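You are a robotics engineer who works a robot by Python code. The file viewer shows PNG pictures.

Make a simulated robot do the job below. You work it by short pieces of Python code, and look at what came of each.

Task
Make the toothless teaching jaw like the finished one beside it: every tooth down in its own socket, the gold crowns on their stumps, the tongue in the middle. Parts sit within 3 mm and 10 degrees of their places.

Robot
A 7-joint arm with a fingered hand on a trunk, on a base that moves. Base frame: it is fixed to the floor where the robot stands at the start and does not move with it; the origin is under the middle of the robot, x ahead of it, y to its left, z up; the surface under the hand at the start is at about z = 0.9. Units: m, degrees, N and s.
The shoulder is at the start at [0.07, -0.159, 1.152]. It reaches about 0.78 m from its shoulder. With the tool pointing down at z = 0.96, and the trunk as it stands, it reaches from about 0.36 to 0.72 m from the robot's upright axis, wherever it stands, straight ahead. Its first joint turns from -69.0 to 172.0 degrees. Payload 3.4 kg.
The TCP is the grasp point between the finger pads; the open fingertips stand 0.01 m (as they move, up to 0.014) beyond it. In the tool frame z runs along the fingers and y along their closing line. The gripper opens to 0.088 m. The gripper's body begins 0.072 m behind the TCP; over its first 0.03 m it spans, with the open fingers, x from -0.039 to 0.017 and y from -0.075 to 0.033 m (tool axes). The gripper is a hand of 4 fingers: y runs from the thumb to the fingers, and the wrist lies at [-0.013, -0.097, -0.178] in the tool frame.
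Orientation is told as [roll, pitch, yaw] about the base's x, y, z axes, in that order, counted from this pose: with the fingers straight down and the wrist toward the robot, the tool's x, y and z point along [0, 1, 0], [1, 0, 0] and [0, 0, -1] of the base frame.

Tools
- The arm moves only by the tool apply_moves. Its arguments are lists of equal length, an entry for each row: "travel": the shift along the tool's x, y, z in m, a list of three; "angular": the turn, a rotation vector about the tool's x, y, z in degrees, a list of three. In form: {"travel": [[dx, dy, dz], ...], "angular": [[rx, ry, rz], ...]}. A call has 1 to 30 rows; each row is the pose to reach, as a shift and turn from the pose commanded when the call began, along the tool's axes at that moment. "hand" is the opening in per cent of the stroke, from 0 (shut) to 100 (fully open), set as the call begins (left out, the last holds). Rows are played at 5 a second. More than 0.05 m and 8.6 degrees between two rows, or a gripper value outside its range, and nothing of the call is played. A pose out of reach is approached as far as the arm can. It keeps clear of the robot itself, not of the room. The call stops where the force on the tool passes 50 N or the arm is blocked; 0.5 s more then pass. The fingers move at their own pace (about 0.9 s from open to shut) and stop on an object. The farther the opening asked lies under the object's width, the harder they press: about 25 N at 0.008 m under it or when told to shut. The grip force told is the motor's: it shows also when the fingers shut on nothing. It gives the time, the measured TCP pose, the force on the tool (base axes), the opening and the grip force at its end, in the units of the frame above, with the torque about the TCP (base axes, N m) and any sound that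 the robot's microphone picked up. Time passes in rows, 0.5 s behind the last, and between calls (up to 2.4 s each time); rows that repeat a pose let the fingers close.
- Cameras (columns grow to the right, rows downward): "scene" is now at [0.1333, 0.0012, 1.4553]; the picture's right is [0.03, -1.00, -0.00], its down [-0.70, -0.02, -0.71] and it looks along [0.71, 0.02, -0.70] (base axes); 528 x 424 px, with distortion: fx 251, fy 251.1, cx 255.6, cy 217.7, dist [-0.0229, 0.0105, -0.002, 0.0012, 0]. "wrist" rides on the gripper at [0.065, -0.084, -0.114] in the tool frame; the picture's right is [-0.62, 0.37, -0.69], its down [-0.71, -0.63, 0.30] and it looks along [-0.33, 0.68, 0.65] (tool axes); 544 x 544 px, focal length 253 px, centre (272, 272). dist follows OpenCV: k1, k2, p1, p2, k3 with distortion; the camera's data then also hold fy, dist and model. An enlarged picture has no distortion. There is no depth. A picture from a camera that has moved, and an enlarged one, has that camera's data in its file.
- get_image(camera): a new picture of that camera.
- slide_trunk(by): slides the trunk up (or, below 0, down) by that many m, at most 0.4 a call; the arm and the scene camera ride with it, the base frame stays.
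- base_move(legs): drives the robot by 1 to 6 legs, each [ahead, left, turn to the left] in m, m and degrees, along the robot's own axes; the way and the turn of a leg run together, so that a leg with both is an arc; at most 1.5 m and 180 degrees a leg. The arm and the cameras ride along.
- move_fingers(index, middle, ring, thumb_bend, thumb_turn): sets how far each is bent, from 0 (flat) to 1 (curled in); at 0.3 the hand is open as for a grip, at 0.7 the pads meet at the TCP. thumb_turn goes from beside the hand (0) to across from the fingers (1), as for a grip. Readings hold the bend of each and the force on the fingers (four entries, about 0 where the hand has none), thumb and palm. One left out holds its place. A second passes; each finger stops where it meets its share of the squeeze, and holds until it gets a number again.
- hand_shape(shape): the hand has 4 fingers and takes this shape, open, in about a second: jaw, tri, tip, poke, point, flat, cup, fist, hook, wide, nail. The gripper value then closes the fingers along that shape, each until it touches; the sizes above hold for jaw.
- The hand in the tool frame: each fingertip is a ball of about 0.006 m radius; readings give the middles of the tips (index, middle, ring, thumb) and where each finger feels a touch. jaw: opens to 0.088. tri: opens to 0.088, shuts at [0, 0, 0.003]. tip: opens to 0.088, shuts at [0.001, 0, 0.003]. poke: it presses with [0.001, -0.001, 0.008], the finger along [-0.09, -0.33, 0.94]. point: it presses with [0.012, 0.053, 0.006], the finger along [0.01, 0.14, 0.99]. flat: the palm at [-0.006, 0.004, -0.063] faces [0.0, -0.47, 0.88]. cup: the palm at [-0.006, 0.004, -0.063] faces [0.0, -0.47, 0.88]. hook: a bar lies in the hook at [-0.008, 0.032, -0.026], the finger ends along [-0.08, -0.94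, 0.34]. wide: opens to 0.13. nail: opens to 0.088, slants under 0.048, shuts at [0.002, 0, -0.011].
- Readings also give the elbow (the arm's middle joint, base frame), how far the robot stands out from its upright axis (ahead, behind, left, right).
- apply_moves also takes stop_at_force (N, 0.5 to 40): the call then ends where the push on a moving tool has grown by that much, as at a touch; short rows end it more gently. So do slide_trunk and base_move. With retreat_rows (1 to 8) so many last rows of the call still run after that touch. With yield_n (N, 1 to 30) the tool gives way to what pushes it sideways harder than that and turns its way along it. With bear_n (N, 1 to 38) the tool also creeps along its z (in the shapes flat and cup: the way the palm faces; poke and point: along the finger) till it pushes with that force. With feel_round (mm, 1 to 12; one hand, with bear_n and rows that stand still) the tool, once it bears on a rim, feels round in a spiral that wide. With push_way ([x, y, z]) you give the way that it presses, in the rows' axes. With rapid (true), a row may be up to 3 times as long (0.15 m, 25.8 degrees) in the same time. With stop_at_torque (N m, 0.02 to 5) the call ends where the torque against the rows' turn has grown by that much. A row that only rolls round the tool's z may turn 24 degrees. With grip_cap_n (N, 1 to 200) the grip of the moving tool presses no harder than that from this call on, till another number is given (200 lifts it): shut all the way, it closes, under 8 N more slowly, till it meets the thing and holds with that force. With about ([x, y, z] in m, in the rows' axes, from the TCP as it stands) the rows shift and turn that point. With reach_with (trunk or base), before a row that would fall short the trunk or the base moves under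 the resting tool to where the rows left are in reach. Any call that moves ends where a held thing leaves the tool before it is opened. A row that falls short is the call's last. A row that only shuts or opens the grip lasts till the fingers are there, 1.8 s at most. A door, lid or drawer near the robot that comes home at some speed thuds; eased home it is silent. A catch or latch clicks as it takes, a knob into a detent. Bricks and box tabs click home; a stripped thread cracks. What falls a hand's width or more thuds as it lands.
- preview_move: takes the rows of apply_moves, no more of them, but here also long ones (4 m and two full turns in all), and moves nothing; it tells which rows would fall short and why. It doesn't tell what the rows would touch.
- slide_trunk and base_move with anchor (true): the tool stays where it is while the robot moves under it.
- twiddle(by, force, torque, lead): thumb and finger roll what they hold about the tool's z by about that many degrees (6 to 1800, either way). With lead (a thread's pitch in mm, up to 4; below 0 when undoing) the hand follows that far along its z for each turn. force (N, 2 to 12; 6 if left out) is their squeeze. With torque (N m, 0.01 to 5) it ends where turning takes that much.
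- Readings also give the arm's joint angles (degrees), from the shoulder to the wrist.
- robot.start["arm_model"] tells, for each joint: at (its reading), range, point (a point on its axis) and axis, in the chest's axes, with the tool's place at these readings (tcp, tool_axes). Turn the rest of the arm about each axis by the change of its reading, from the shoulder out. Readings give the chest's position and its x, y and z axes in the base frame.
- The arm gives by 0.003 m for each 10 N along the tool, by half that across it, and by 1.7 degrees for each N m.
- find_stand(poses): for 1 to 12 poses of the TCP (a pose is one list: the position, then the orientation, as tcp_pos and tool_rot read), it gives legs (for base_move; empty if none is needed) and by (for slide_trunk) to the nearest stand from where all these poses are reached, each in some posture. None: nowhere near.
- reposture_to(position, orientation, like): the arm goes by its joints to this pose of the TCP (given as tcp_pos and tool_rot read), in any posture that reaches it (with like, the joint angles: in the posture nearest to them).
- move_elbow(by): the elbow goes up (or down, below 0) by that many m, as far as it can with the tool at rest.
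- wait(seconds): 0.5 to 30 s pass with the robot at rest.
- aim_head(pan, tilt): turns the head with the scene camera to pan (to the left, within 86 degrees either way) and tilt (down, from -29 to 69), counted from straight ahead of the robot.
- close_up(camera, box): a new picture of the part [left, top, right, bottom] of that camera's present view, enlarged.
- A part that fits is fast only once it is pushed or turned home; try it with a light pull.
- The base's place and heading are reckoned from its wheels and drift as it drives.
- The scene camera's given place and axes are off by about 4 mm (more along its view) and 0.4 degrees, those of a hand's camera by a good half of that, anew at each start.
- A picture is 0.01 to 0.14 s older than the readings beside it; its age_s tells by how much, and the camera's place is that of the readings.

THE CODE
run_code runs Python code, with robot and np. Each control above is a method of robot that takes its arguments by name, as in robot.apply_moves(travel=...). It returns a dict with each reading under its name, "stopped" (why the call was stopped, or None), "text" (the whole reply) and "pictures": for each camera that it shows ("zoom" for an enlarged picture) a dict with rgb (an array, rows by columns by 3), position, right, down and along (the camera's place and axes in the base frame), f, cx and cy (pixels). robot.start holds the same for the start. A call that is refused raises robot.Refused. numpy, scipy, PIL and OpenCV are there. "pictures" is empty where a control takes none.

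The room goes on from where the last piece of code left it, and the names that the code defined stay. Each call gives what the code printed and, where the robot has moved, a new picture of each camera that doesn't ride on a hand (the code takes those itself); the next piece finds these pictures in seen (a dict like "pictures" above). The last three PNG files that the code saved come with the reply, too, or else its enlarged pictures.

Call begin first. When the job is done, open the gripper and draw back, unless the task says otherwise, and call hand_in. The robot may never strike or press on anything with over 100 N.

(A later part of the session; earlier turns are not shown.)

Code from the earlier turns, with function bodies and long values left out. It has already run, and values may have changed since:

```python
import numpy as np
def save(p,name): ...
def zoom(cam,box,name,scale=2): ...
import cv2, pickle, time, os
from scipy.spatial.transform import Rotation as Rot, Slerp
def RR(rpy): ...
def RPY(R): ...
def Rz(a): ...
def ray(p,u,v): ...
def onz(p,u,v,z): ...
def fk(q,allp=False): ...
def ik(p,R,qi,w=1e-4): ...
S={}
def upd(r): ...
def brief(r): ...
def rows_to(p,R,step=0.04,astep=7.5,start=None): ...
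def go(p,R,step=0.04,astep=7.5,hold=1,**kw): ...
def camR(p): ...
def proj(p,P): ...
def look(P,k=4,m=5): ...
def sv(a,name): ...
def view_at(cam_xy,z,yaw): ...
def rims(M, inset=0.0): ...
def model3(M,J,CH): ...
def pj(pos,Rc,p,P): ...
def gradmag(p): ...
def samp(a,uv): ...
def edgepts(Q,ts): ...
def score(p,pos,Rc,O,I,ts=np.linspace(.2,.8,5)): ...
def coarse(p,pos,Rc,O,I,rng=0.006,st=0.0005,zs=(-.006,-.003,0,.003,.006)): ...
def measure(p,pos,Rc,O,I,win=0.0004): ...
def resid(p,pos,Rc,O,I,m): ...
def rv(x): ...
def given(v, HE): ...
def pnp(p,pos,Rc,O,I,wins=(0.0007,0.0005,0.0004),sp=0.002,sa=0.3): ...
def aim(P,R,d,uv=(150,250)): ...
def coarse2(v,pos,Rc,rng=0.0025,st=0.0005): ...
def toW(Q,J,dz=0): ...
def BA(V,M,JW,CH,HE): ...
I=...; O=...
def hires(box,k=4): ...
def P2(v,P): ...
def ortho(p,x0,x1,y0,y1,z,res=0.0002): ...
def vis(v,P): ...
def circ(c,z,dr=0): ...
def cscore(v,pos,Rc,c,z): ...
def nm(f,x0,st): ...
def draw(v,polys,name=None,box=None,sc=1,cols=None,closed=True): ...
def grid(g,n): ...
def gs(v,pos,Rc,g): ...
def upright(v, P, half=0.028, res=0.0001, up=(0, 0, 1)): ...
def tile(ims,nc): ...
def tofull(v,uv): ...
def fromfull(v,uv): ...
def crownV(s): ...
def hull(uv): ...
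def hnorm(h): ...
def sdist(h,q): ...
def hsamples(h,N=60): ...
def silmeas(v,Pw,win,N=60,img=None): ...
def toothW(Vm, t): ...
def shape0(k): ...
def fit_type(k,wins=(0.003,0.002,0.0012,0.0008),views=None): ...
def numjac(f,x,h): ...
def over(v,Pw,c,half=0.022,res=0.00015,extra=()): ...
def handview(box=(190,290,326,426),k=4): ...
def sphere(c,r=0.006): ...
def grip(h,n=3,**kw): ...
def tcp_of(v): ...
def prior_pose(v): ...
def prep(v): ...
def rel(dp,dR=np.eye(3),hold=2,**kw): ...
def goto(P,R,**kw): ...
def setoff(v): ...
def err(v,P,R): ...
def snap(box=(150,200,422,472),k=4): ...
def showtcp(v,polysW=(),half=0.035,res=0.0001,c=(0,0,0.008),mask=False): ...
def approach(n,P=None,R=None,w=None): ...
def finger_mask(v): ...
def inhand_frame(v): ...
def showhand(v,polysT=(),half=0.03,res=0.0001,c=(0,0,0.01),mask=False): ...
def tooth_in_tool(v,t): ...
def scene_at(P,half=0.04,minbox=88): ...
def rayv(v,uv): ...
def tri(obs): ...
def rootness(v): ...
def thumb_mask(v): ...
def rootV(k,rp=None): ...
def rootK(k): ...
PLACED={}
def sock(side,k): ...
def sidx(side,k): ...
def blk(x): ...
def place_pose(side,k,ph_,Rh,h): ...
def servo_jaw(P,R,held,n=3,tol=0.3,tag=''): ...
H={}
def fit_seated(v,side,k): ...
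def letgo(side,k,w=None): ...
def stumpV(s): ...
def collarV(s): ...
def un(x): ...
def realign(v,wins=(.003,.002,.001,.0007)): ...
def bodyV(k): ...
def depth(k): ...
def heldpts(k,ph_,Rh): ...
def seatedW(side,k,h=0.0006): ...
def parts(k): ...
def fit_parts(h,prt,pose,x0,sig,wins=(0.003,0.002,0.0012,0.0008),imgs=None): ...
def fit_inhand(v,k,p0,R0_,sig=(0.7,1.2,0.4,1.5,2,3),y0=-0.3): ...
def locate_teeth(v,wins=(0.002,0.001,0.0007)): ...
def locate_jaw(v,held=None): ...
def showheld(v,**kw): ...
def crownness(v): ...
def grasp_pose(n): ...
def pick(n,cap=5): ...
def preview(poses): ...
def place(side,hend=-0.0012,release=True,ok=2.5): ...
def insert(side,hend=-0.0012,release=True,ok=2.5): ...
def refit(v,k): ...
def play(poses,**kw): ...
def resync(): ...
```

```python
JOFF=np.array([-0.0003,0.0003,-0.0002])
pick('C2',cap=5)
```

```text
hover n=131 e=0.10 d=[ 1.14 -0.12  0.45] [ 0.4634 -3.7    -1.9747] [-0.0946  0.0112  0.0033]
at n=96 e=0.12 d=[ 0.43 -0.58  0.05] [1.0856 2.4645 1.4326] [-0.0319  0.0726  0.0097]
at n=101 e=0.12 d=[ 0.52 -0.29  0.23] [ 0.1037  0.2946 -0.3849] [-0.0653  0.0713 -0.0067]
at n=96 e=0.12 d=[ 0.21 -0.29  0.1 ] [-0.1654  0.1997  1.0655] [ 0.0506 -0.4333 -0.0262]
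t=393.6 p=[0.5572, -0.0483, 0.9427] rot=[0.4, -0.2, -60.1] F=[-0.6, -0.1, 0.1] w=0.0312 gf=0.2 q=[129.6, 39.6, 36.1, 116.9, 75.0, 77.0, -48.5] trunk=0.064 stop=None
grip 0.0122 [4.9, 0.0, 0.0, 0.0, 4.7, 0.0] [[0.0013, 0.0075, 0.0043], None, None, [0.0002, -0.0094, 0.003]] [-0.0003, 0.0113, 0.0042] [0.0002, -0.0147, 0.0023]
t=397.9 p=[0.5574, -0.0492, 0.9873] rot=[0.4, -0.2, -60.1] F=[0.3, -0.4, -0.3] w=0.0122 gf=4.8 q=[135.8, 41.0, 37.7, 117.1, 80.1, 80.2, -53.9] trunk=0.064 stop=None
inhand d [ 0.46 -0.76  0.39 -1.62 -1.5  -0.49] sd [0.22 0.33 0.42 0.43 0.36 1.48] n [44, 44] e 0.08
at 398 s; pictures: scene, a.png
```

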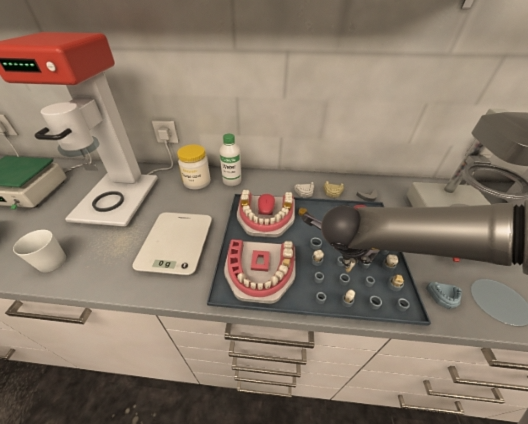

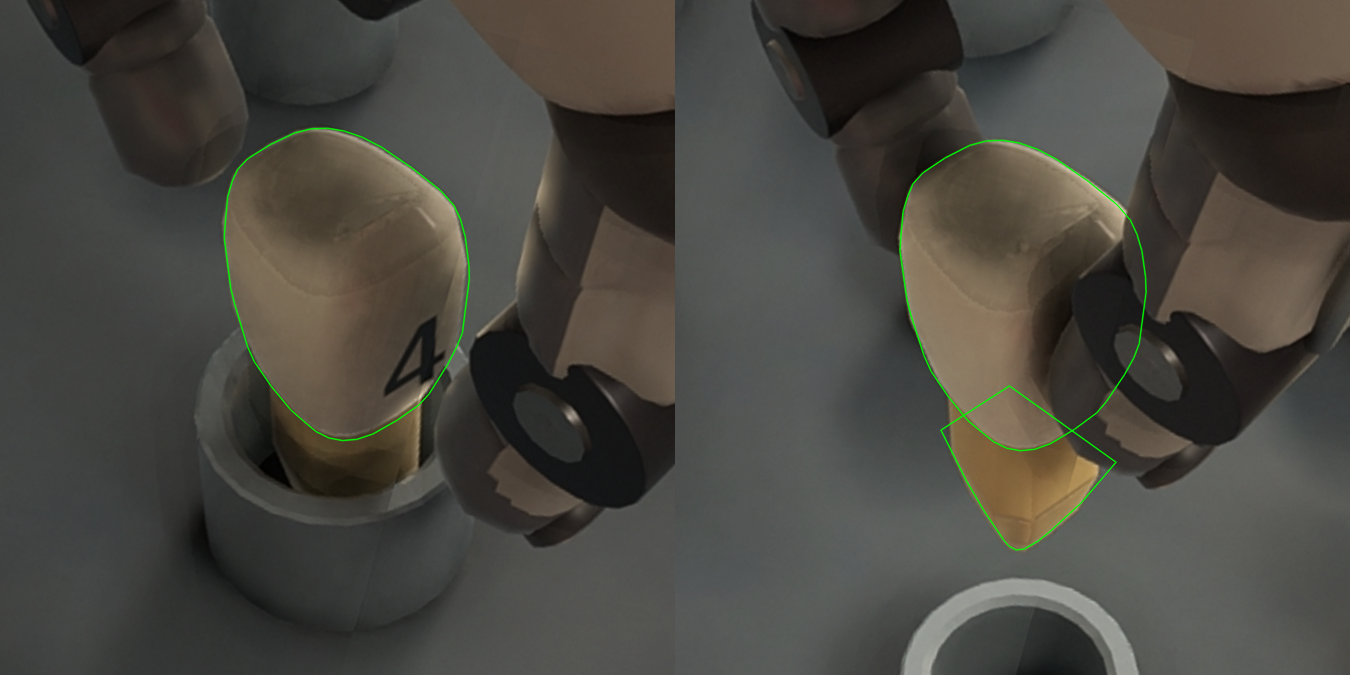

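```python
print(place('L'))
```

```text
t=402.0 p=[0.5471, 0.2124, 1.0031] rot=[1.6, 1.5, -61.3] F=[-1.0, 0.6, -0.6] w=0.0122 gf=4.6 q=[125.1, -1.4, 58.6, 91.5, 103.6, 88.8, -38.6] trunk=0.064 stop=None
high n=63 e=0.05px d=[-0.11  0.75  0.56] [-0.35 -0.11 -0.51] [0.25 0.32 0.07]
refit d [0.62 0.08 0.04 0.27 0.63 0.67] n [34, 35] e 0.1
h26 n=57 e=0.05px d=[ 0.46 -0.2  -0.72] [-0.67  0.57 -0.53] [-0.19 -0.08 -0.09]
h26 n=56 e=0.06px d=[-0.88  0.3  -0.07] [ 0.09  0.35 -0.15] [ 0.25  0.03 -0.1 ]
refit d [-0.28  0.15 -0.   -0.01 -0.6  -0.78] n [28, 31] e 0.11
h14 n=50 e=0.07px d=[ 0.15  0.52 -0.77] [-0.39  0.05  0.33] [-0.02  0.07  0.16]
t=408.8 p=[0.5466, 0.2123, 0.9606] rot=[1.6, 0.9, -61.3] F=[-0.4, -0.1, 0.8] w=0.0122 gf=5.3 q=[120.6, -3.7, 5 stopped in row 13: t [5.0, 0.1, 0.0, 0.0, 5.1, 0.0]
end n=46 e=0.07px d=[ 0.04  0.42 -1.08] [ 0.44 -0.01  0.82] [-0.04  0.09  0.17]
t=412.0 p=[0.5468, 0.2122, 0.9973] rot=[1.6, 1.0, -61.4] F=[-0.3, 0.1, 0.7] w=0.0254 gf=0.2 q=[124.6, -1.9, 58.2, 91.7, 103.0, 88.7, -37.8] trunk=0.065 stop=None
n=51 e=0.06px d=[ 0.14  0.5  -0.18] seat (array([0.04, 0.01, 0.08]), 31)
True
at 412 s; pictures: scene, b.png, c.png
```

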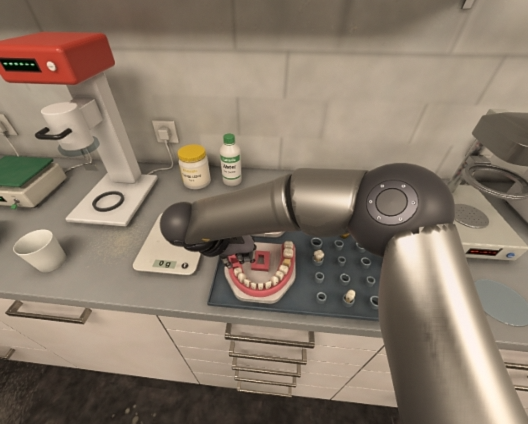

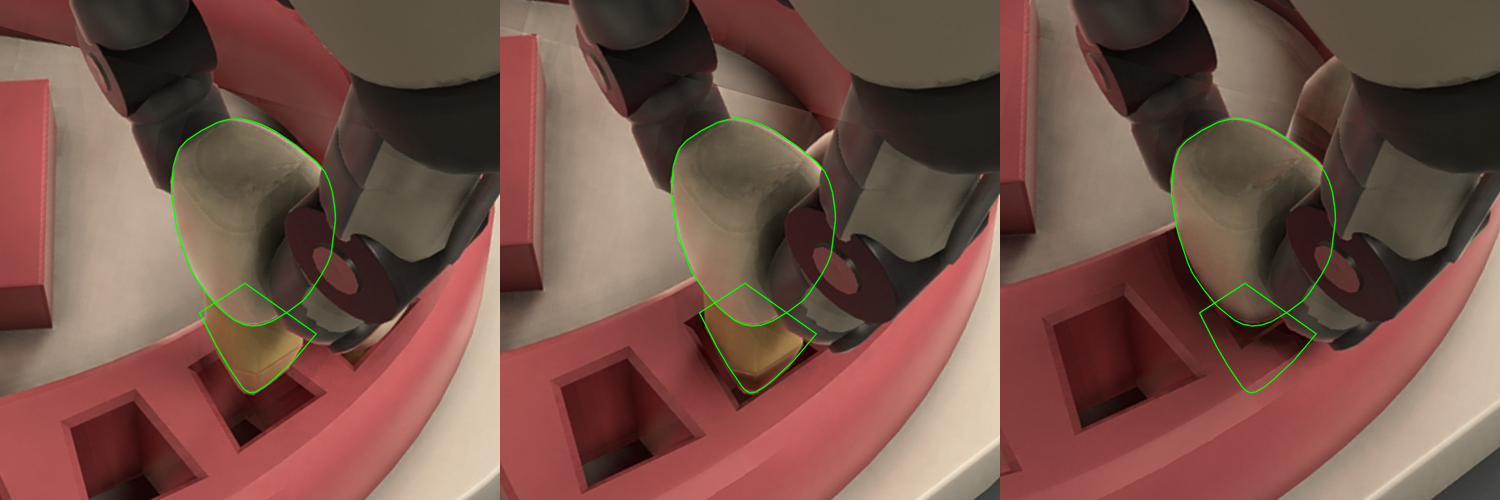

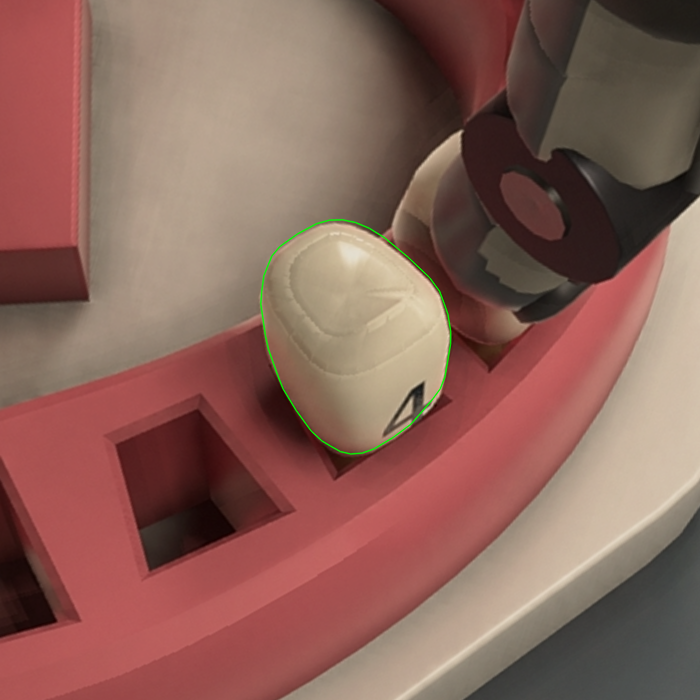

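```python
pick('D2',cap=5)
```

```text
hover n=63 e=0.11 d=[ 0.61 -0.97  0.44] [-0.0527 -0.5205 -0.7713] [ 0.059  -0.2955  0.2438]
at n=49 e=0.11 d=[ 1.09 -0.58  0.23] [ 0.22   -0.0177  1.054 ] [ 0.1091  0.1974 -0.3084]
at n=44 e=0.08 d=[ 1.05  0.26 -0.01] [-0.3005 -0.3571 -0.4769] [-0.1276 -0.0732  0.135 ]
at n=43 e=0.11 d=[0.98 0.1  0.03] [ 0.0819 -0.0962  0.3216] [-0.1361 -0.0927  0.0849]
t=419.3 p=[0.5023, -0.0446, 0.9412] rot=[-0.1, -0.2, -38.7] F=[-0.3, 0.1, 0.0] w=0.0303 gf=0.0 q=[139.0, 51.3, 28.5, 135.6, 60.3, 72.3, -58.6] trunk=0.065 stop=None
grip 0.0102 [6.6, 0.1, 0.0, 0.1, 6.5, 0.1] [[0.0003, 0.0085, 0.0042], None, None, [0.0002, -0.0124, 0.0032]] [0.0018, 0.0131, 0.0043] [0.0006, -0.0156, 0.0031]
t=423.4 p=[0.5012, -0.0442, 0.986] rot=[-0.1, -0.2, -38.7] F=[0.4, -0.6, 0.4] w=0.0102 gf=4.8 q=[147.2, 52.8, 30.3, 135.9, 69.0, 74.7, -65.4] trunk=0.065 stop=None
inhand d [ 0.29 -0.17  0.33 -0.38 -1.16 -1.08] sd [0.22 0.34 0.42 0.44 0.39 1.35] n [47, 40] e 0.09
at 423 s; pictures: scene, a.png
```

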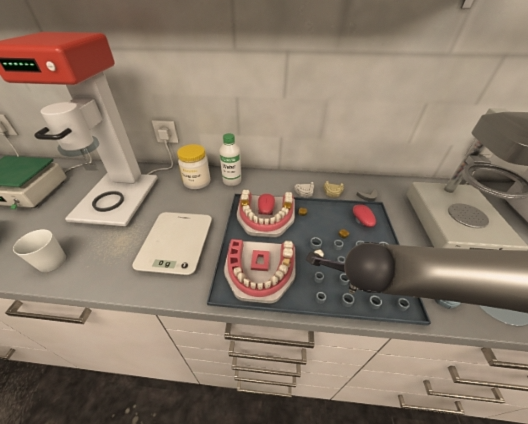

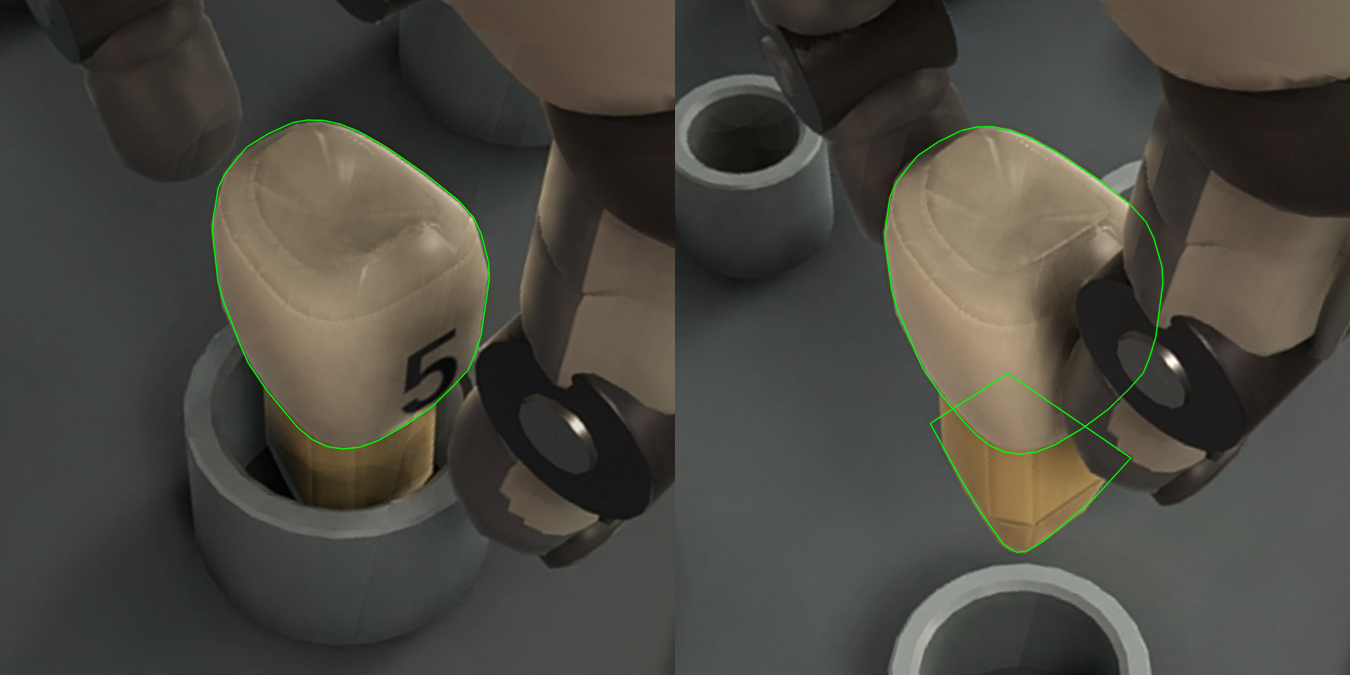

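```python
def thumb_mask(v):
    h=inhand_frame(v); ok=np.ones(v['rgb'].shape[:2],np.uint8)
    tt=np.array([0.0,v['r']['fingertips'][3][1],0.002])
    for pr in [[(tt,.0068),(tt+[0,-.002,-.010],.0072)],[(tt+[0,-.002,-.010],.0072),(tt+[0,-.007,-.032],.007)],[(tt+[0,-.008,-.036],.010),(np.array([-0.003,-0.032,-.07]),.017)]]:
        cv2.fillPoly(ok,[hull(P2(h,np.concatenate([sphere(c,rr) for c,rr in pr]))).astype(np.int32)],0)
    return ok.astype(np.float32)
print(place('L'))
```

```text
t=427.8 p=[0.5655, 0.2193, 1.0037] rot=[0.9, 0.3, -72.1] F=[0.8, 0.2, 0.2] w=0.0101 gf=4.4 q=[122.4, -8.0, 55.8, 78.3, 109.5, 93.6, -37.0] trunk=0.065 stop=None
high n=48 e=0.06px d=[-0.34  0.89 -0.67] [ 0.03 -0.03 -0.13] [0.28 0.25 0.09]
refit d [-0.04  0.27  0.02  0.34  0.34 -0.23] n [36, 32] e 0.11
h26 n=32 e=0.07px d=[-0.21  0.19 -0.09] [-0.87  1.25 -0.96] [-0.28  0.11 -0.26]
h26 n=41 e=0.08px d=[ 0.52  0.18 -0.42] [ 0.18 -0.39 -0.03] [ 0.08 -0.22  0.11]
refit d [ 0.03  0.19 -0.01  1.87 -0.45 -0.88] n [24, 25] e 0.16
h14 n=28 e=0.09px d=[ 0.63  0.34 -0.6 ] [0.15 1.36 0.46] [ 0.22  0.24 -0.12]
h14 n=28 e=0.07px d=[ 0.    0.22 -0.22] [-0.16 -0.49 -0.06] [-0.25 -0.2  -0.07]
t=435.8 p=[0.5646, 0.221, 0.9567] rot=[1.3, -2.6, -73.4] F=[-1.4, 0.4, 1.1] w=0.0096 gf=4.9 q=[117.4, -11.7, 5 stopped in row 13: t [5.8, 0.0, 0.0, 0.0, 6.4, 0.1]
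end n=27 e=0.09px d=[ 0.31  0.05 -0.75] [ 0.23 -0.29  1.1 ] [-0.22 -0.22 -0.04]
t=439.5 p=[0.565, 0.2211, 0.9966] rot=[1.3, -2.6, -73.4] F=[-0.6, 0.1, -0.7] w=0.0281 gf=0.0 q=[121.4, -10.3, 54.9, 76.7, 108.9, 95.3, -35.2] trunk=0.065 stop=None
n=33 e=0.08px d=[-0.37  0.83  0.2 ] seat (array([ 0.08, -0.24,  1.16]), 26)
True
at 440 s; pictures: scene, b.png, c.png
```

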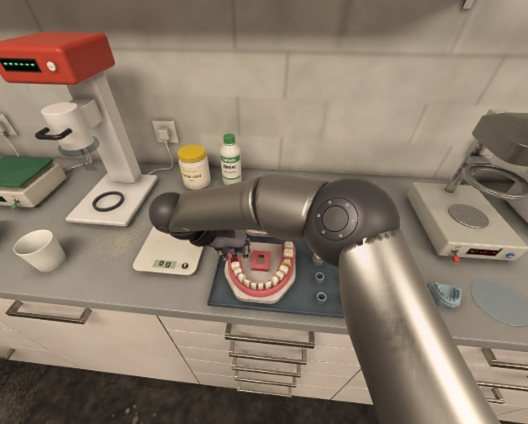

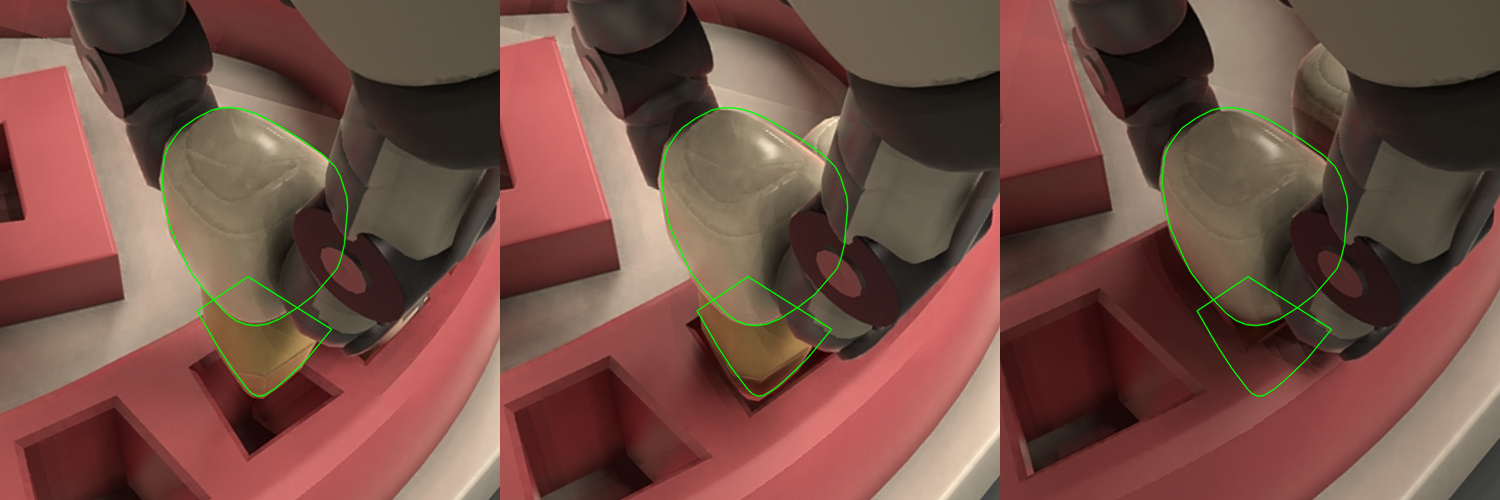

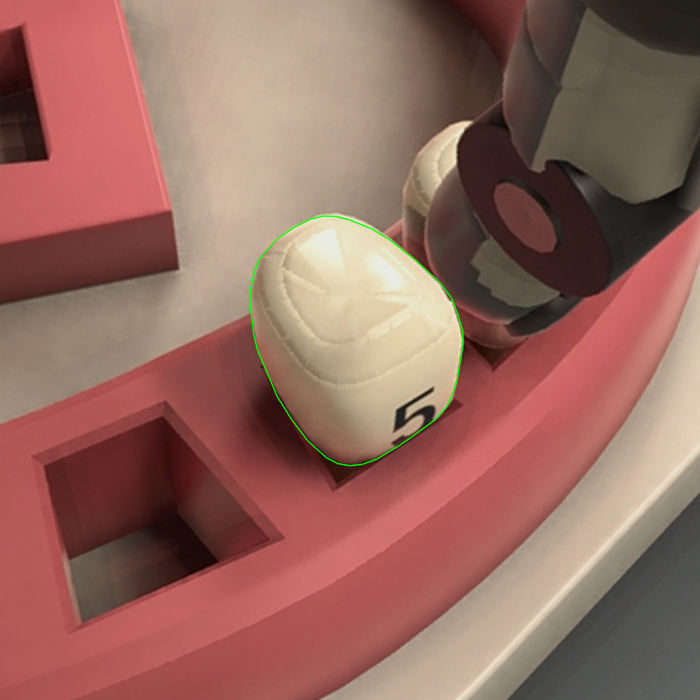

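```python
for k_ in (6,7,8):
    c,Rs=sock('L',k_); yaw=np.degrees(np.arctan2(Rs[1,0],Rs[0,0])); R=RR([0,0,yaw])
    for dz in (.012,.085):
        q,e=ik(c+[0,0,dz]-np.array(S['r']['chest position']),R,np.array([118,-10,55,77,109,95,-35.])); print(k_,c,yaw,q.round(),round(e,4))
    print(preview([(np.r_[c[:2],1.03],R),(c+[0,0,.012],R)]))
```

```text
6 [0.5897 0.2275 0.9453] -81.72235313856991 [108. -12.  58.  61. 103. 100. -35.] 0.0
6 [0.5897 0.2275 0.9453] -81.72235313856991 [117. -12.  58.  60. 110. 104. -40.] 0.0
every row is in reach
fingertips at the last pose, as now bent (base frame): [[0.593, 0.206, 0.954], [0.583, 0.228, 0.998], [0.568, 0.229, 1.005], [0.587, 0.248, 0.955]]
7 [0.6175 0.229  0.9452] -92.0185843572175 [ 99. -19.  60.  37.  99. 108. -39.] 0.0
7 [0.6175 0.229  0.9452] -92.0185843572175 [108. -20.  59.  34. 106. 113. -44.] 0.0
every row is in reach
fingertips at the last pose, as now bent (base frame): [[0.617, 0.207, 0.954], [0.611, 0.231, 0.998], [0.597, 0.234, 1.005], [0.619, 0.25, 0.955]]
8 [0.6436 0.2271 0.9452] -94.54144046814044 [ 88. -23.  90.  20.  62. 113. -48.] 0.0084
8 [0.6436 0.2271 0.9452] -94.54144046814044 [101. -23.  70.  21.  88. 115. -50.] 0.0106
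would fall short: row 1, 2 (row 1: joint 2 at its end (1 is at the shoulder); short by 0.018 m and 4.0 degrees; no clear posture reaches the last pose from here; it does with the base 0.1 m ahead and 0.0 to the left; it does with the tool turned by [30.0, -2.0, 0.0] degrees about the base axes; with reach_with the robot looks for a place from which the rows are in reach)
fingertips at the last pose, as now bent (base frame): [[0.642, 0.205, 0.954], [0.637, 0.229, 0.998], [0.623, 0.234, 1.005], [0.646, 0.248, 0.955]]
at 440 s; pictures: scene
```

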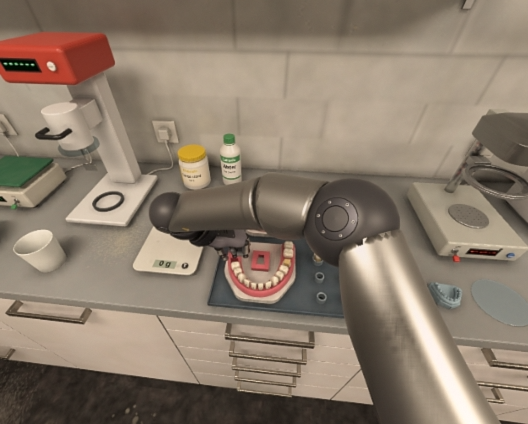

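```python
r=goto([0.56,0.20,1.05],-60,hold=0); r=goto([0.62,0.0,1.08],-10,hold=2); print(brief(r),r['stands out'])
s0=dict(robot.start['pictures']['scene']); s1=dict(robot.get_image(camera='scene')['pictures']['scene'])
for s_ in (s0,s1): s_['pos']=np.array(s_['position']); s_['Rc']=camR(s_)
for a,b in (((171,304),(228,337)),((247,313),(312,345)),((152,274),(210,304)),((346,291),(429,323))):
    print(tri([(s0,a),(s1,b)]))
p=zoom('scene',[150,280,450,424],'a.png')
```

```text
t=443.9 p=[0.6197, -0.0005, 1.0785] rot=[-0.1, -0.3, -9.9] F=[1.0, 0.2, 0.1] w=0.0281 gf=0.1 q=[137.9, 47.2, 49.4, 107.4, 83.9, 62.1, -112.2] trunk=0.065 stop=None [0.582, 0.248, 0.257, 0.427]
[0.4435 0.2368 0.8197]
[0.4347 0.0322 0.8018]
[0.4868 0.2783 0.8978]
[ 0.4531 -0.2117  0.8991]
at 444 s; pictures: scene, a.png
```

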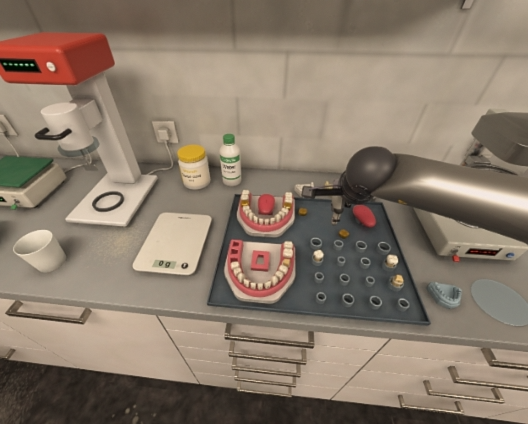

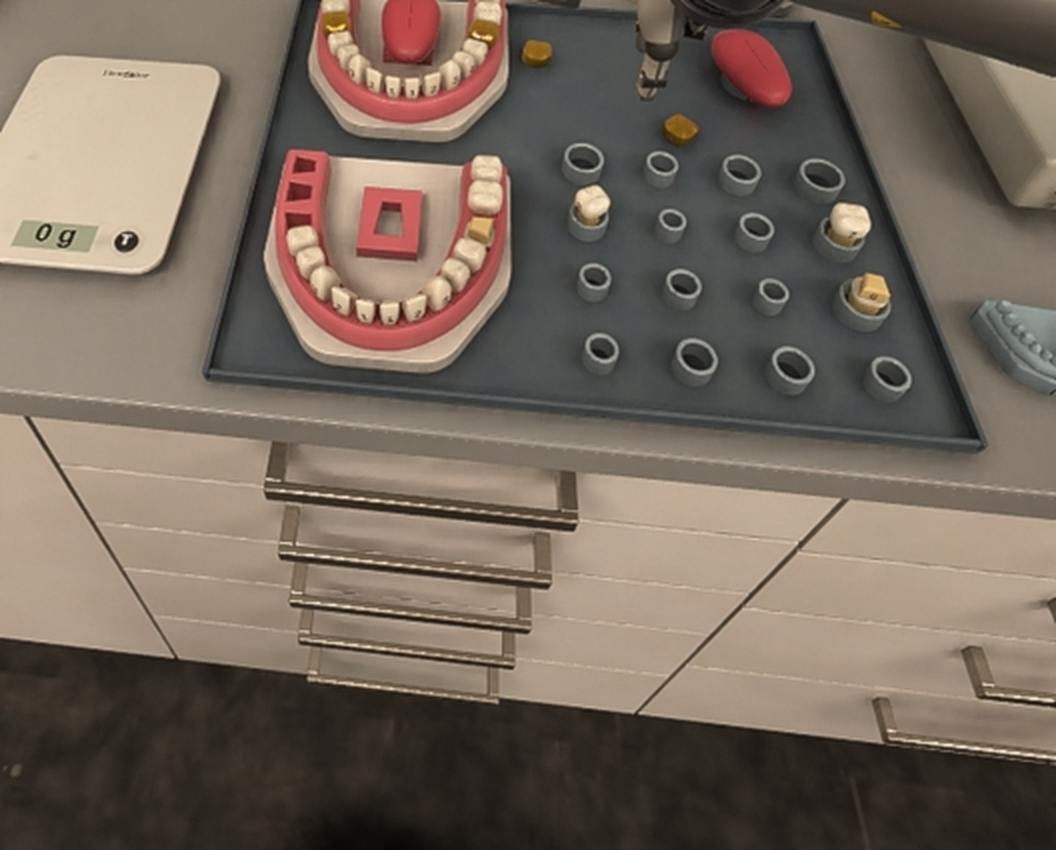

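```python
ch=np.array(S['r']['chest position'])+[0.04,0.04,0]
for P,yaw in (((0.6436,0.2271,0.957),-94.5),((0.6436,0.2271,1.03),-94.5),((0.548,-0.172,0.94),-16),((0.8,0.03,0.915),0),((0.78,-0.15,0.93),0),((0.72,-0.08,.915),-55)):
    q,e=ik(np.array(P)-ch,RR([0,0,yaw]),np.array([118,10,50,77,95,80,-60.])); print(P,yaw,q.round(),round(e,4))
r=upd(robot.base_move(legs=[[0.04,0.04,0]])); print(r['text'])
r=upd(robot.wait(seconds=2)); resync(); print(brief(r),r['robot x, y, heading'],r['chest position'])
```

```text
(0.6436, 0.2271, 0.957) -94.5 [107.  -9.  54.  57. 109. 102. -30.] 0.0
(0.6436, 0.2271, 1.03) -94.5 [117. -10.  53.  55. 115. 107. -35.] 0.0
(0.548, -0.172, 0.94) -16 [ 119.  102.   58.  121.   59.   61. -136.] 0.0
(0.8, 0.03, 0.915) 0 [ 101.   30.   55.   63.   89.   38. -139.] 0.0
(0.78, -0.15, 0.93) 0 [  90.   50.   81.   56.   90.   45. -172.] 0.0036
(0.72, -0.08, 0.915) -55 [114.  36.  39.  82.  76.  62. -75.] 0.0
t: 445.3
tcp_pos: [0.6603, 0.0402, 1.078]
tool_rot: [0.1, 0.0, -9.9]
wrist_force: [0.7, -0.1, -0.1]
moment: [0.01, 0.0, -0.01]
grip_width: 0.028
grip_force: 0.1
shape: tip
bend: [0.56, 0.93, 0.95, 0.57, 1.0]
finger forces: [0.0, 0.0, 0.0, 0.0, 0.1, 0.0]
fingertips: [[-0.0001, 0.0209, 0.0039], [-0.0075, -0.0027, -0.0411], [-0.0215, -0.0059, -0.047], [0.0001, -0.0219, 0.0025]]
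joint angles: [137.8, 47.2, 49.5, 107.0, 84.4, 62.1, -112.4]
elbow: [0.3407, -0.1489, 1.2933]
trunk travel left (down, up): [-0.775, 0.065]
robot x, y, heading: [0.1216, 0.2017, 0.0]
stands out: [0.583, 0.26, 0.262, 0.426]
chest position: [0.1217, 0.2011, 1.1525]
chest axes: [[1.0, 0.0005, -0.0016], [-0.0005, 1.0, 0.0002], [0.0016, -0.0002, 1.0]]
head pan, tilt: [1.6, 44.5]
t=447.3 p=[0.6601, 0.0388, 1.0777] rot=[0.2, 0.0, -9.9] F=[-0.3, 0.1, -1.3] w=0.028 gf=0.1 q=[137.8, 47.2, 49.5, 107.1, 84.4, 62.0, -112.4] trunk=0.065 stop=None [0.1216, 0.2018, 0.0] [0.1196, 0.199, 1.1521]
at 447 s; pictures: scene
```

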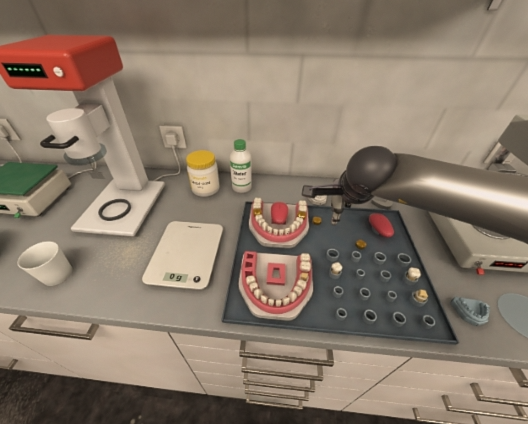

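```python
r=grip(100,3)
def locate_wide(v,rng=0.005):
    p0,R0_=prior_pose(v); free=[i for i in range(16) if i not in [sidx(*kk) for kk in PLACED if kk[0] in 'LR']]
    c=max((score(v,p0+[dx,dy,0],R0_,O[free],I[free]),dx,dy) for dx in np.arange(-rng,rng,.0004) for dy in np.arange(-rng,rng,.0004))
    global JOFF; JOFF=np.array([c[1],c[2],0]); locate_jaw(v); return v['pos']-p0,np.degrees(Rot.from_matrix(v['Rc']@R0_.T).as_rotvec())
W2=[]
JB=np.array([[x,y,z] for x in (0.50,0.655) for y in (0.08,0.245) for z in (0.943,0.97)])
for rpy,d in [([0,25,0],0.25),([0,15,-50],0.25),([0,0,-20],0.25),([0,10,-95],0.25)]:
    R=RR(rpy); P=aim(np.array([0.585,0.175,0.945]),R,d)
    print(preview(rows_to(P,R))[:60])
    r=goto(P,R,hold=6); print(brief(r))
    v=look(JB); W2.append(v); print(locate_wide(v),v['info'])
v=W2[0]; u=upright(v,[0.58,0.165,0.95],0.095,0.00016,up=(1,0,0.5)); draw(u,[P2(u,O[i]) for i in (5,6,7)]+[hull(P2(u,w)) for w in PLACED.values()],'a.png')
```

```text
every row is in reach
fingertips at the last pose, as now be
t=455.0 p=[0.5879, 0.103, 1.055] rot=[0.0, 24.9, 0.0] F=[-0.4, 0.0, 0.2] w=0.0767 gf=0.1 q=[131.9, 39.7, 56.0, 102.4, 109.9, 72.6, -127.2] trunk=0.065 stop=None
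(array([ 0.0001, -0.0009,  0.    ]), array([-0.0077,  0.0301,  0.023 ])) n=41 e=0.05px d=[ 0.14 -0.86  0.01]
every row is in reach
fingertips at the last pose, as now be
t=459.3 p=[0.5199, 0.1376, 1.0555] rot=[-0.2, 14.8, -50.2] F=[0.7, -0.9, 1.0] w=0.0767 gf=0.0 q=[145.5, 29.4, 51.8, 121.1, 110.4, 77.7, -57.3] trunk=0.065 stop=None
(array([-0.0007,  0.0013,  0.0001]), array([-0.0349,  0.0181,  0.03  ])) n=38 e=0.06px d=[-0.65  1.33  0.12]
every row is in reach
fingertips at the last pose, as now be
t=463.7 p=[0.5207, 0.1204, 1.049] rot=[-0.1, -0.1, -20.2] F=[1.2, 0.5, -0.3] w=0.0767 gf=0.1 q=[150.1, 35.7, 48.2, 136.3, 86.2, 69.4, -69.5] trunk=0.065 stop=None
(array([-0.001 ,  0.0004, -0.0004]), array([-0.0081,  0.0393,  0.0265])) n=36 e=0.08px d=[-1.05  0.38 -0.39]
every row is in reach
fingertips at the last pose, as now be
t=468.4 p=[0.5148, 0.2036, 1.0508] rot=[0.1, 10.1, -95.0] F=[0.2, 0.7, 0.6] w=0.0767 gf=0.0 q=[140.1, 7.4, 54.6, 102.9, 130.9, 88.8, -16.4] trunk=0.065 stop=None
(array([0.0004, 0.001 , 0.0003]), array([-0.0126,  0.014 ,  0.0022])) n=40 e=0.07px d=[0.38 1.   0.3 ]
at 469 s; pictures: scene, a.png
```

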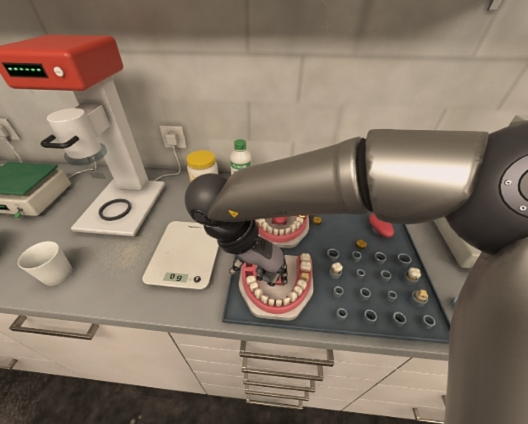

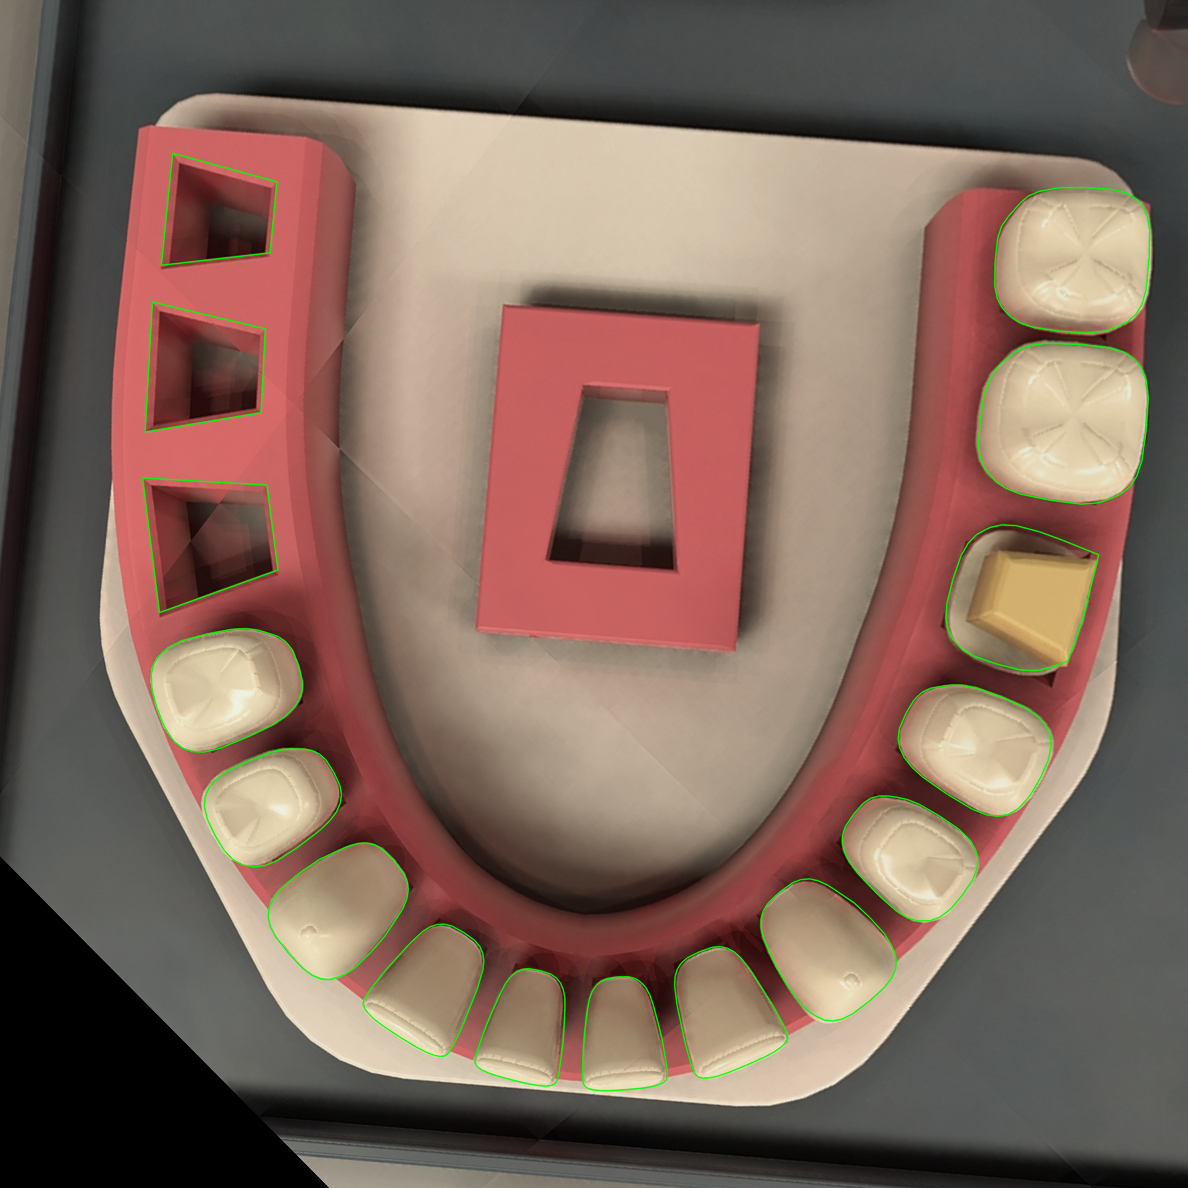

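```python
JOFF=np.array([-0.0003,0.0005,0.0])
P,R=grasp_pose('C4'); print(preview(rows_to(np.r_[P[:2],1.01],R)+[(P,R)])[:200])
pick('C4',cap=5)
```

```text
every row is in reach
fingertips at the last pose, as now bent (base frame): [[0.595, -0.187, 0.942], [0.543, -0.179, 0.984], [0.537, -0.191, 0.991], [0.5, -0.159, 0.943]]
hover n=109 e=0.06 d=[ 1.   -0.56  0.3 ] [ 0.9264 -2.9482 -0.4247] [-0.2312 -0.0578 -0.0289]
at n=75 e=0.17 d=[ 0.77  0.05 -0.12] [-0.678   2.1971  1.5969] [ 0.3009  0.0567 -0.0367]
at n=86 e=0.16 d=[ 0.8   0.14 -0.1 ] [0.2642 0.1286 0.0893] [-0.0787 -0.0531  0.027 ]
t=477.4 p=[0.548, -0.1718, 0.943] rot=[-0.1, 0.0, -16.6] F=[0.0, -0.3, -0.3] w=0.0276 gf=0.1 q=[143.6, 106.7, 38.6, 121.6, 55.8, 68.6, -139.8] trunk=0.065 stop=None
grip 0.013 [4.3, 0.0, 0.0, 0.1, 4.3, 0.1] [[0.0008, 0.006, 0.003], None, None, [0.0, -0.0085, 0.002]] [0.0015, 0.0099, 0.0032] [0.0002, -0.0129, 0.0019]
t=481.7 p=[0.5481, -0.1709, 0.9866] rot=[-0.1, -0.1, -16.6] F=[-0.3, 0.5, -0.9] w=0.013 gf=5.1 q=[145.9, 104.6, 44.2, 121.9, 61.4, 74.9, -141.3] trunk=0.065 stop=None
inhand d [-0.35 -0.08  0.25 -1.2   2.42 -2.43] sd [0.17 0.26 0.36 0.44 0.44 0.67] n [42, 32, 39] e 0.1
at 482 s; pictures: scene, a.png
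```

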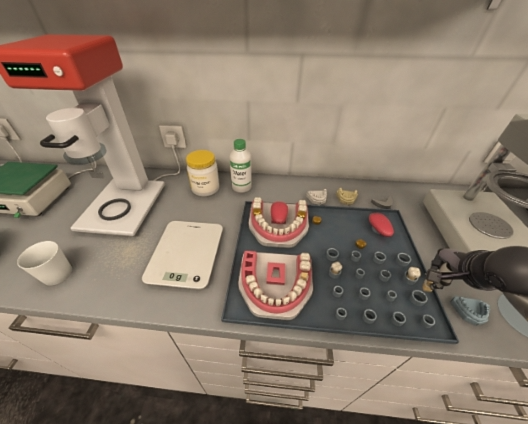

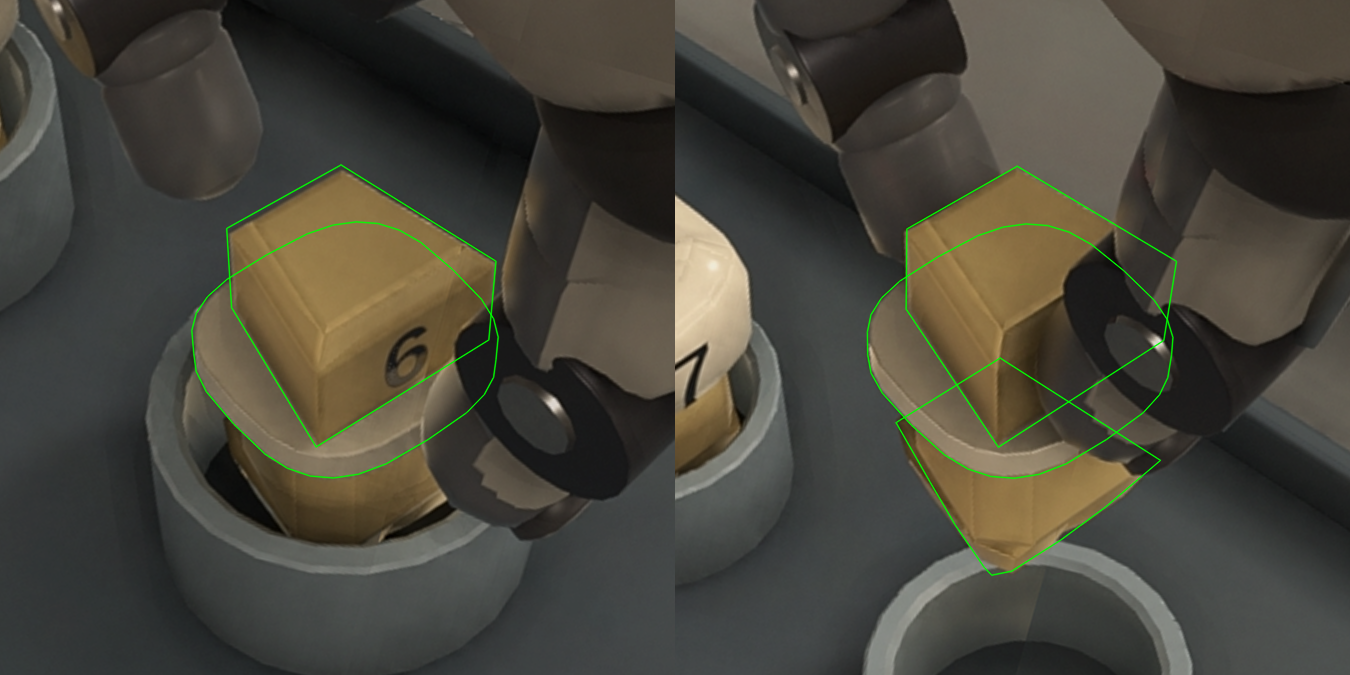

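```python
H['p'],H['R']=(H['p']+H['pt'])/2,Rot.from_matrix([H['R'],H['Rt']]).mean().as_matrix(); H['held']=heldpts(6,H['p'],H['R'])
print(place('L'))
```

```text
t=487.1 p=[0.5884, 0.2256, 1.0011] rot=[-1.5, -0.1, -82.8] F=[0.2, 0.1, -0.3] w=0.0123 gf=5.6 q=[121.0, -2.8, 57.1, 81.4, 112.2, 99.1, -29.2] trunk=0.065 stop=None
high n=34 e=0.06px d=[-0.01  1.15 -0.47] [-2.07  0.48 -2.23] [-0.24  0.19  0.13]
refit d [ 0.23  0.56 -0.09  0.17  1.14  0.76] n [42, 24, 30] e 0.12
h26 n=29 e=0.08px d=[-0.41  0.58 -0.88] [ 1.17 -1.22  0.66] [ 0.05 -0.44 -0.14]
h26 n=27 e=0.07px d=[ 0.37  1.33 -0.12] [ 0.52  0.73 -0.57] [ 0.06  0.11 -0.08]
refit d [-0.35  0.2  -0.01  0.39 -0.98 -1.84] n [43, 16, 31] e 0.1
h14 n=21 e=0.10px d=[ 0.19  0.61 -0.16] [-0.56 -0.05  0.79] [-0.01  0.27  0.27]
h14 n=20 e=0.06px d=[-0.08  0.74 -0.1 ] [-0.3  -0.34 -0.1 ] [-0.08 -0.13 -0.36]
t=495.0 p=[0.5908, 0.227, 0.9571] rot=[-1.4, -0.4, -83.7] F=[-0.1, 0.5, 2.4] w=0.0122 gf=5.0 q=[115.9, -4.7, 5 stopped in row 13: t [5.6, 0.0, 0.0, 0.0, 5.0, 0.0]
end n=20 e=0.08px d=[-0.52  0.89 -0.29] [ 0.26  0.09 -0.34] [0.03 0.   0.14]
t=498.5 p=[0.5907, 0.2271, 0.9956] rot=[-1.5, -0.5, -83.8] F=[0.3, -0.6, 0.4] w=0.0223 gf=0.2 q=[120.0, -3.5, 56.8, 80.0, 112.0, 99.5, -28.7] trunk=0.066 stop=None
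n=24 e=0.04px d=[-0.56  0.78 -0.62] seat 
True
at 498 s; pictures: scene, b.png, c.png
```

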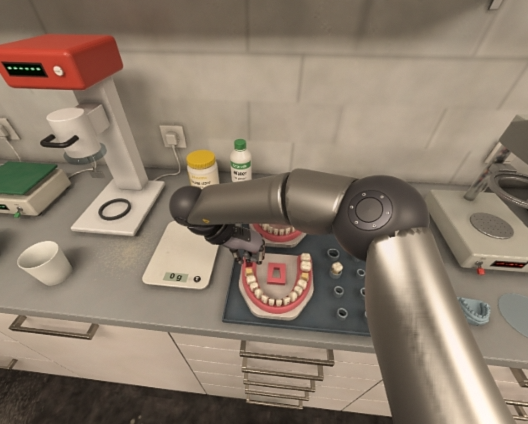

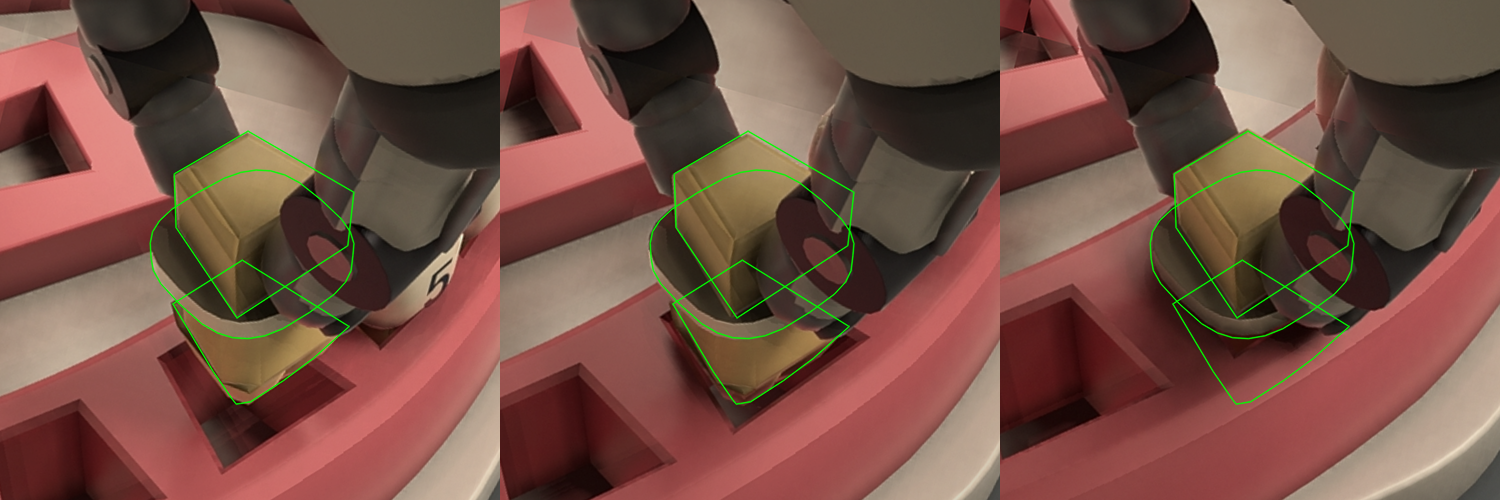

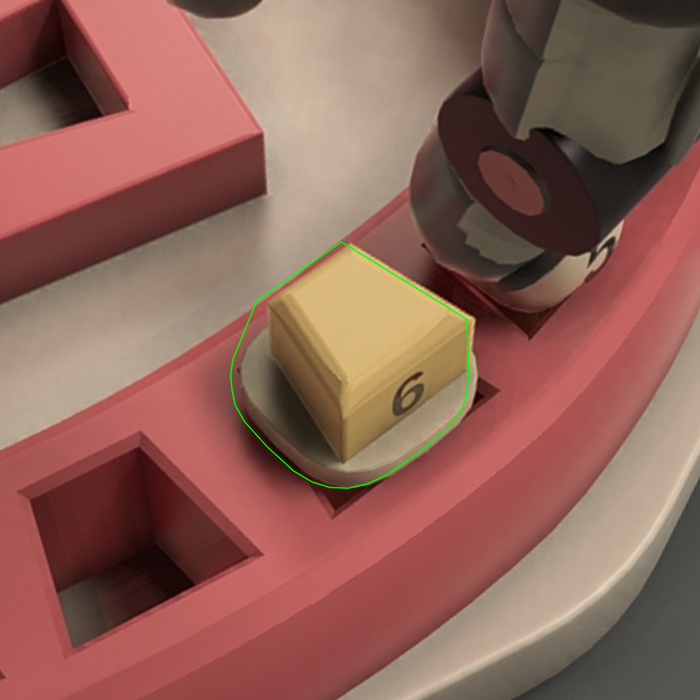

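```python
JOFF=np.array([-0.0002,0.0008,-0.0004])
P,R=grasp_pose('B4'); print(preview(rows_to(np.r_[P[:2],1.01],R)+[(P,R)])[:100])
pick('B4',cap=5)
```

```text
every row is in reach
fingertips at the last pose, as now bent (base frame): [[0.622, -0.18, 0.938],
hover n=50 e=0.11 d=[0.54 0.25 0.23] [ 1.012  -1.4465  2.1711] [ 0.0867 -0.3458  0.284 ]
at n=33 e=0.05 d=[1.06 0.72 0.2 ] [-0.4291  0.6182 -1.4821] [-0.0923  0.2205 -0.1476]
at n=34 e=0.05 d=[-0.02 -0.03  0.13] [ 0.0505  0.17   -0.6479] [-0.1364  0.2555 -0.2801]
at n=34 e=0.05 d=[0.27 0.31 0.04] [0.1804 0.4191 0.2595] [-0.0976 -0.2225  0.292 ]
t=507.3 p=[0.6048, -0.1759, 0.9414] rot=[0.0, -0.1, -11.1] F=[0.3, -0.7, -0.4] w=0.0347 gf=0.0 q=[150.1, 88.6, 24.0, 108.6, 66.7, 53.1, -140.9] trunk=0.066 stop=None
grip 0.0189 [4.5, 0.0, 0.0, 0.0, 4.3, 0.1] [[0.0013, 0.0126, 0.0043], None, None, [-0.0006, -0.0128, 0.0026]] [0.0, 0.0147, 0.004] [0.0001, -0.0169, 0.0022]
t=511.6 p=[0.6031, -0.1762, 0.9879] rot=[0.0, -0.1, -11.1] F=[-0.2, -0.9, -0.9] w=0.0188 gf=4.8 q=[154.6, 89.1, 28.3, 108.8, 71.0, 60.8, -144.7] trunk=0.066 stop=None
inhand d [ 0.47 -0.01  0.53 -0.74  1.02 -1.82] sd [0.2  0.33 0.44 0.5  0.46 1.3 ] n [39, 38] e 0.13
at 512 s; pictures: scene, a.png
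```

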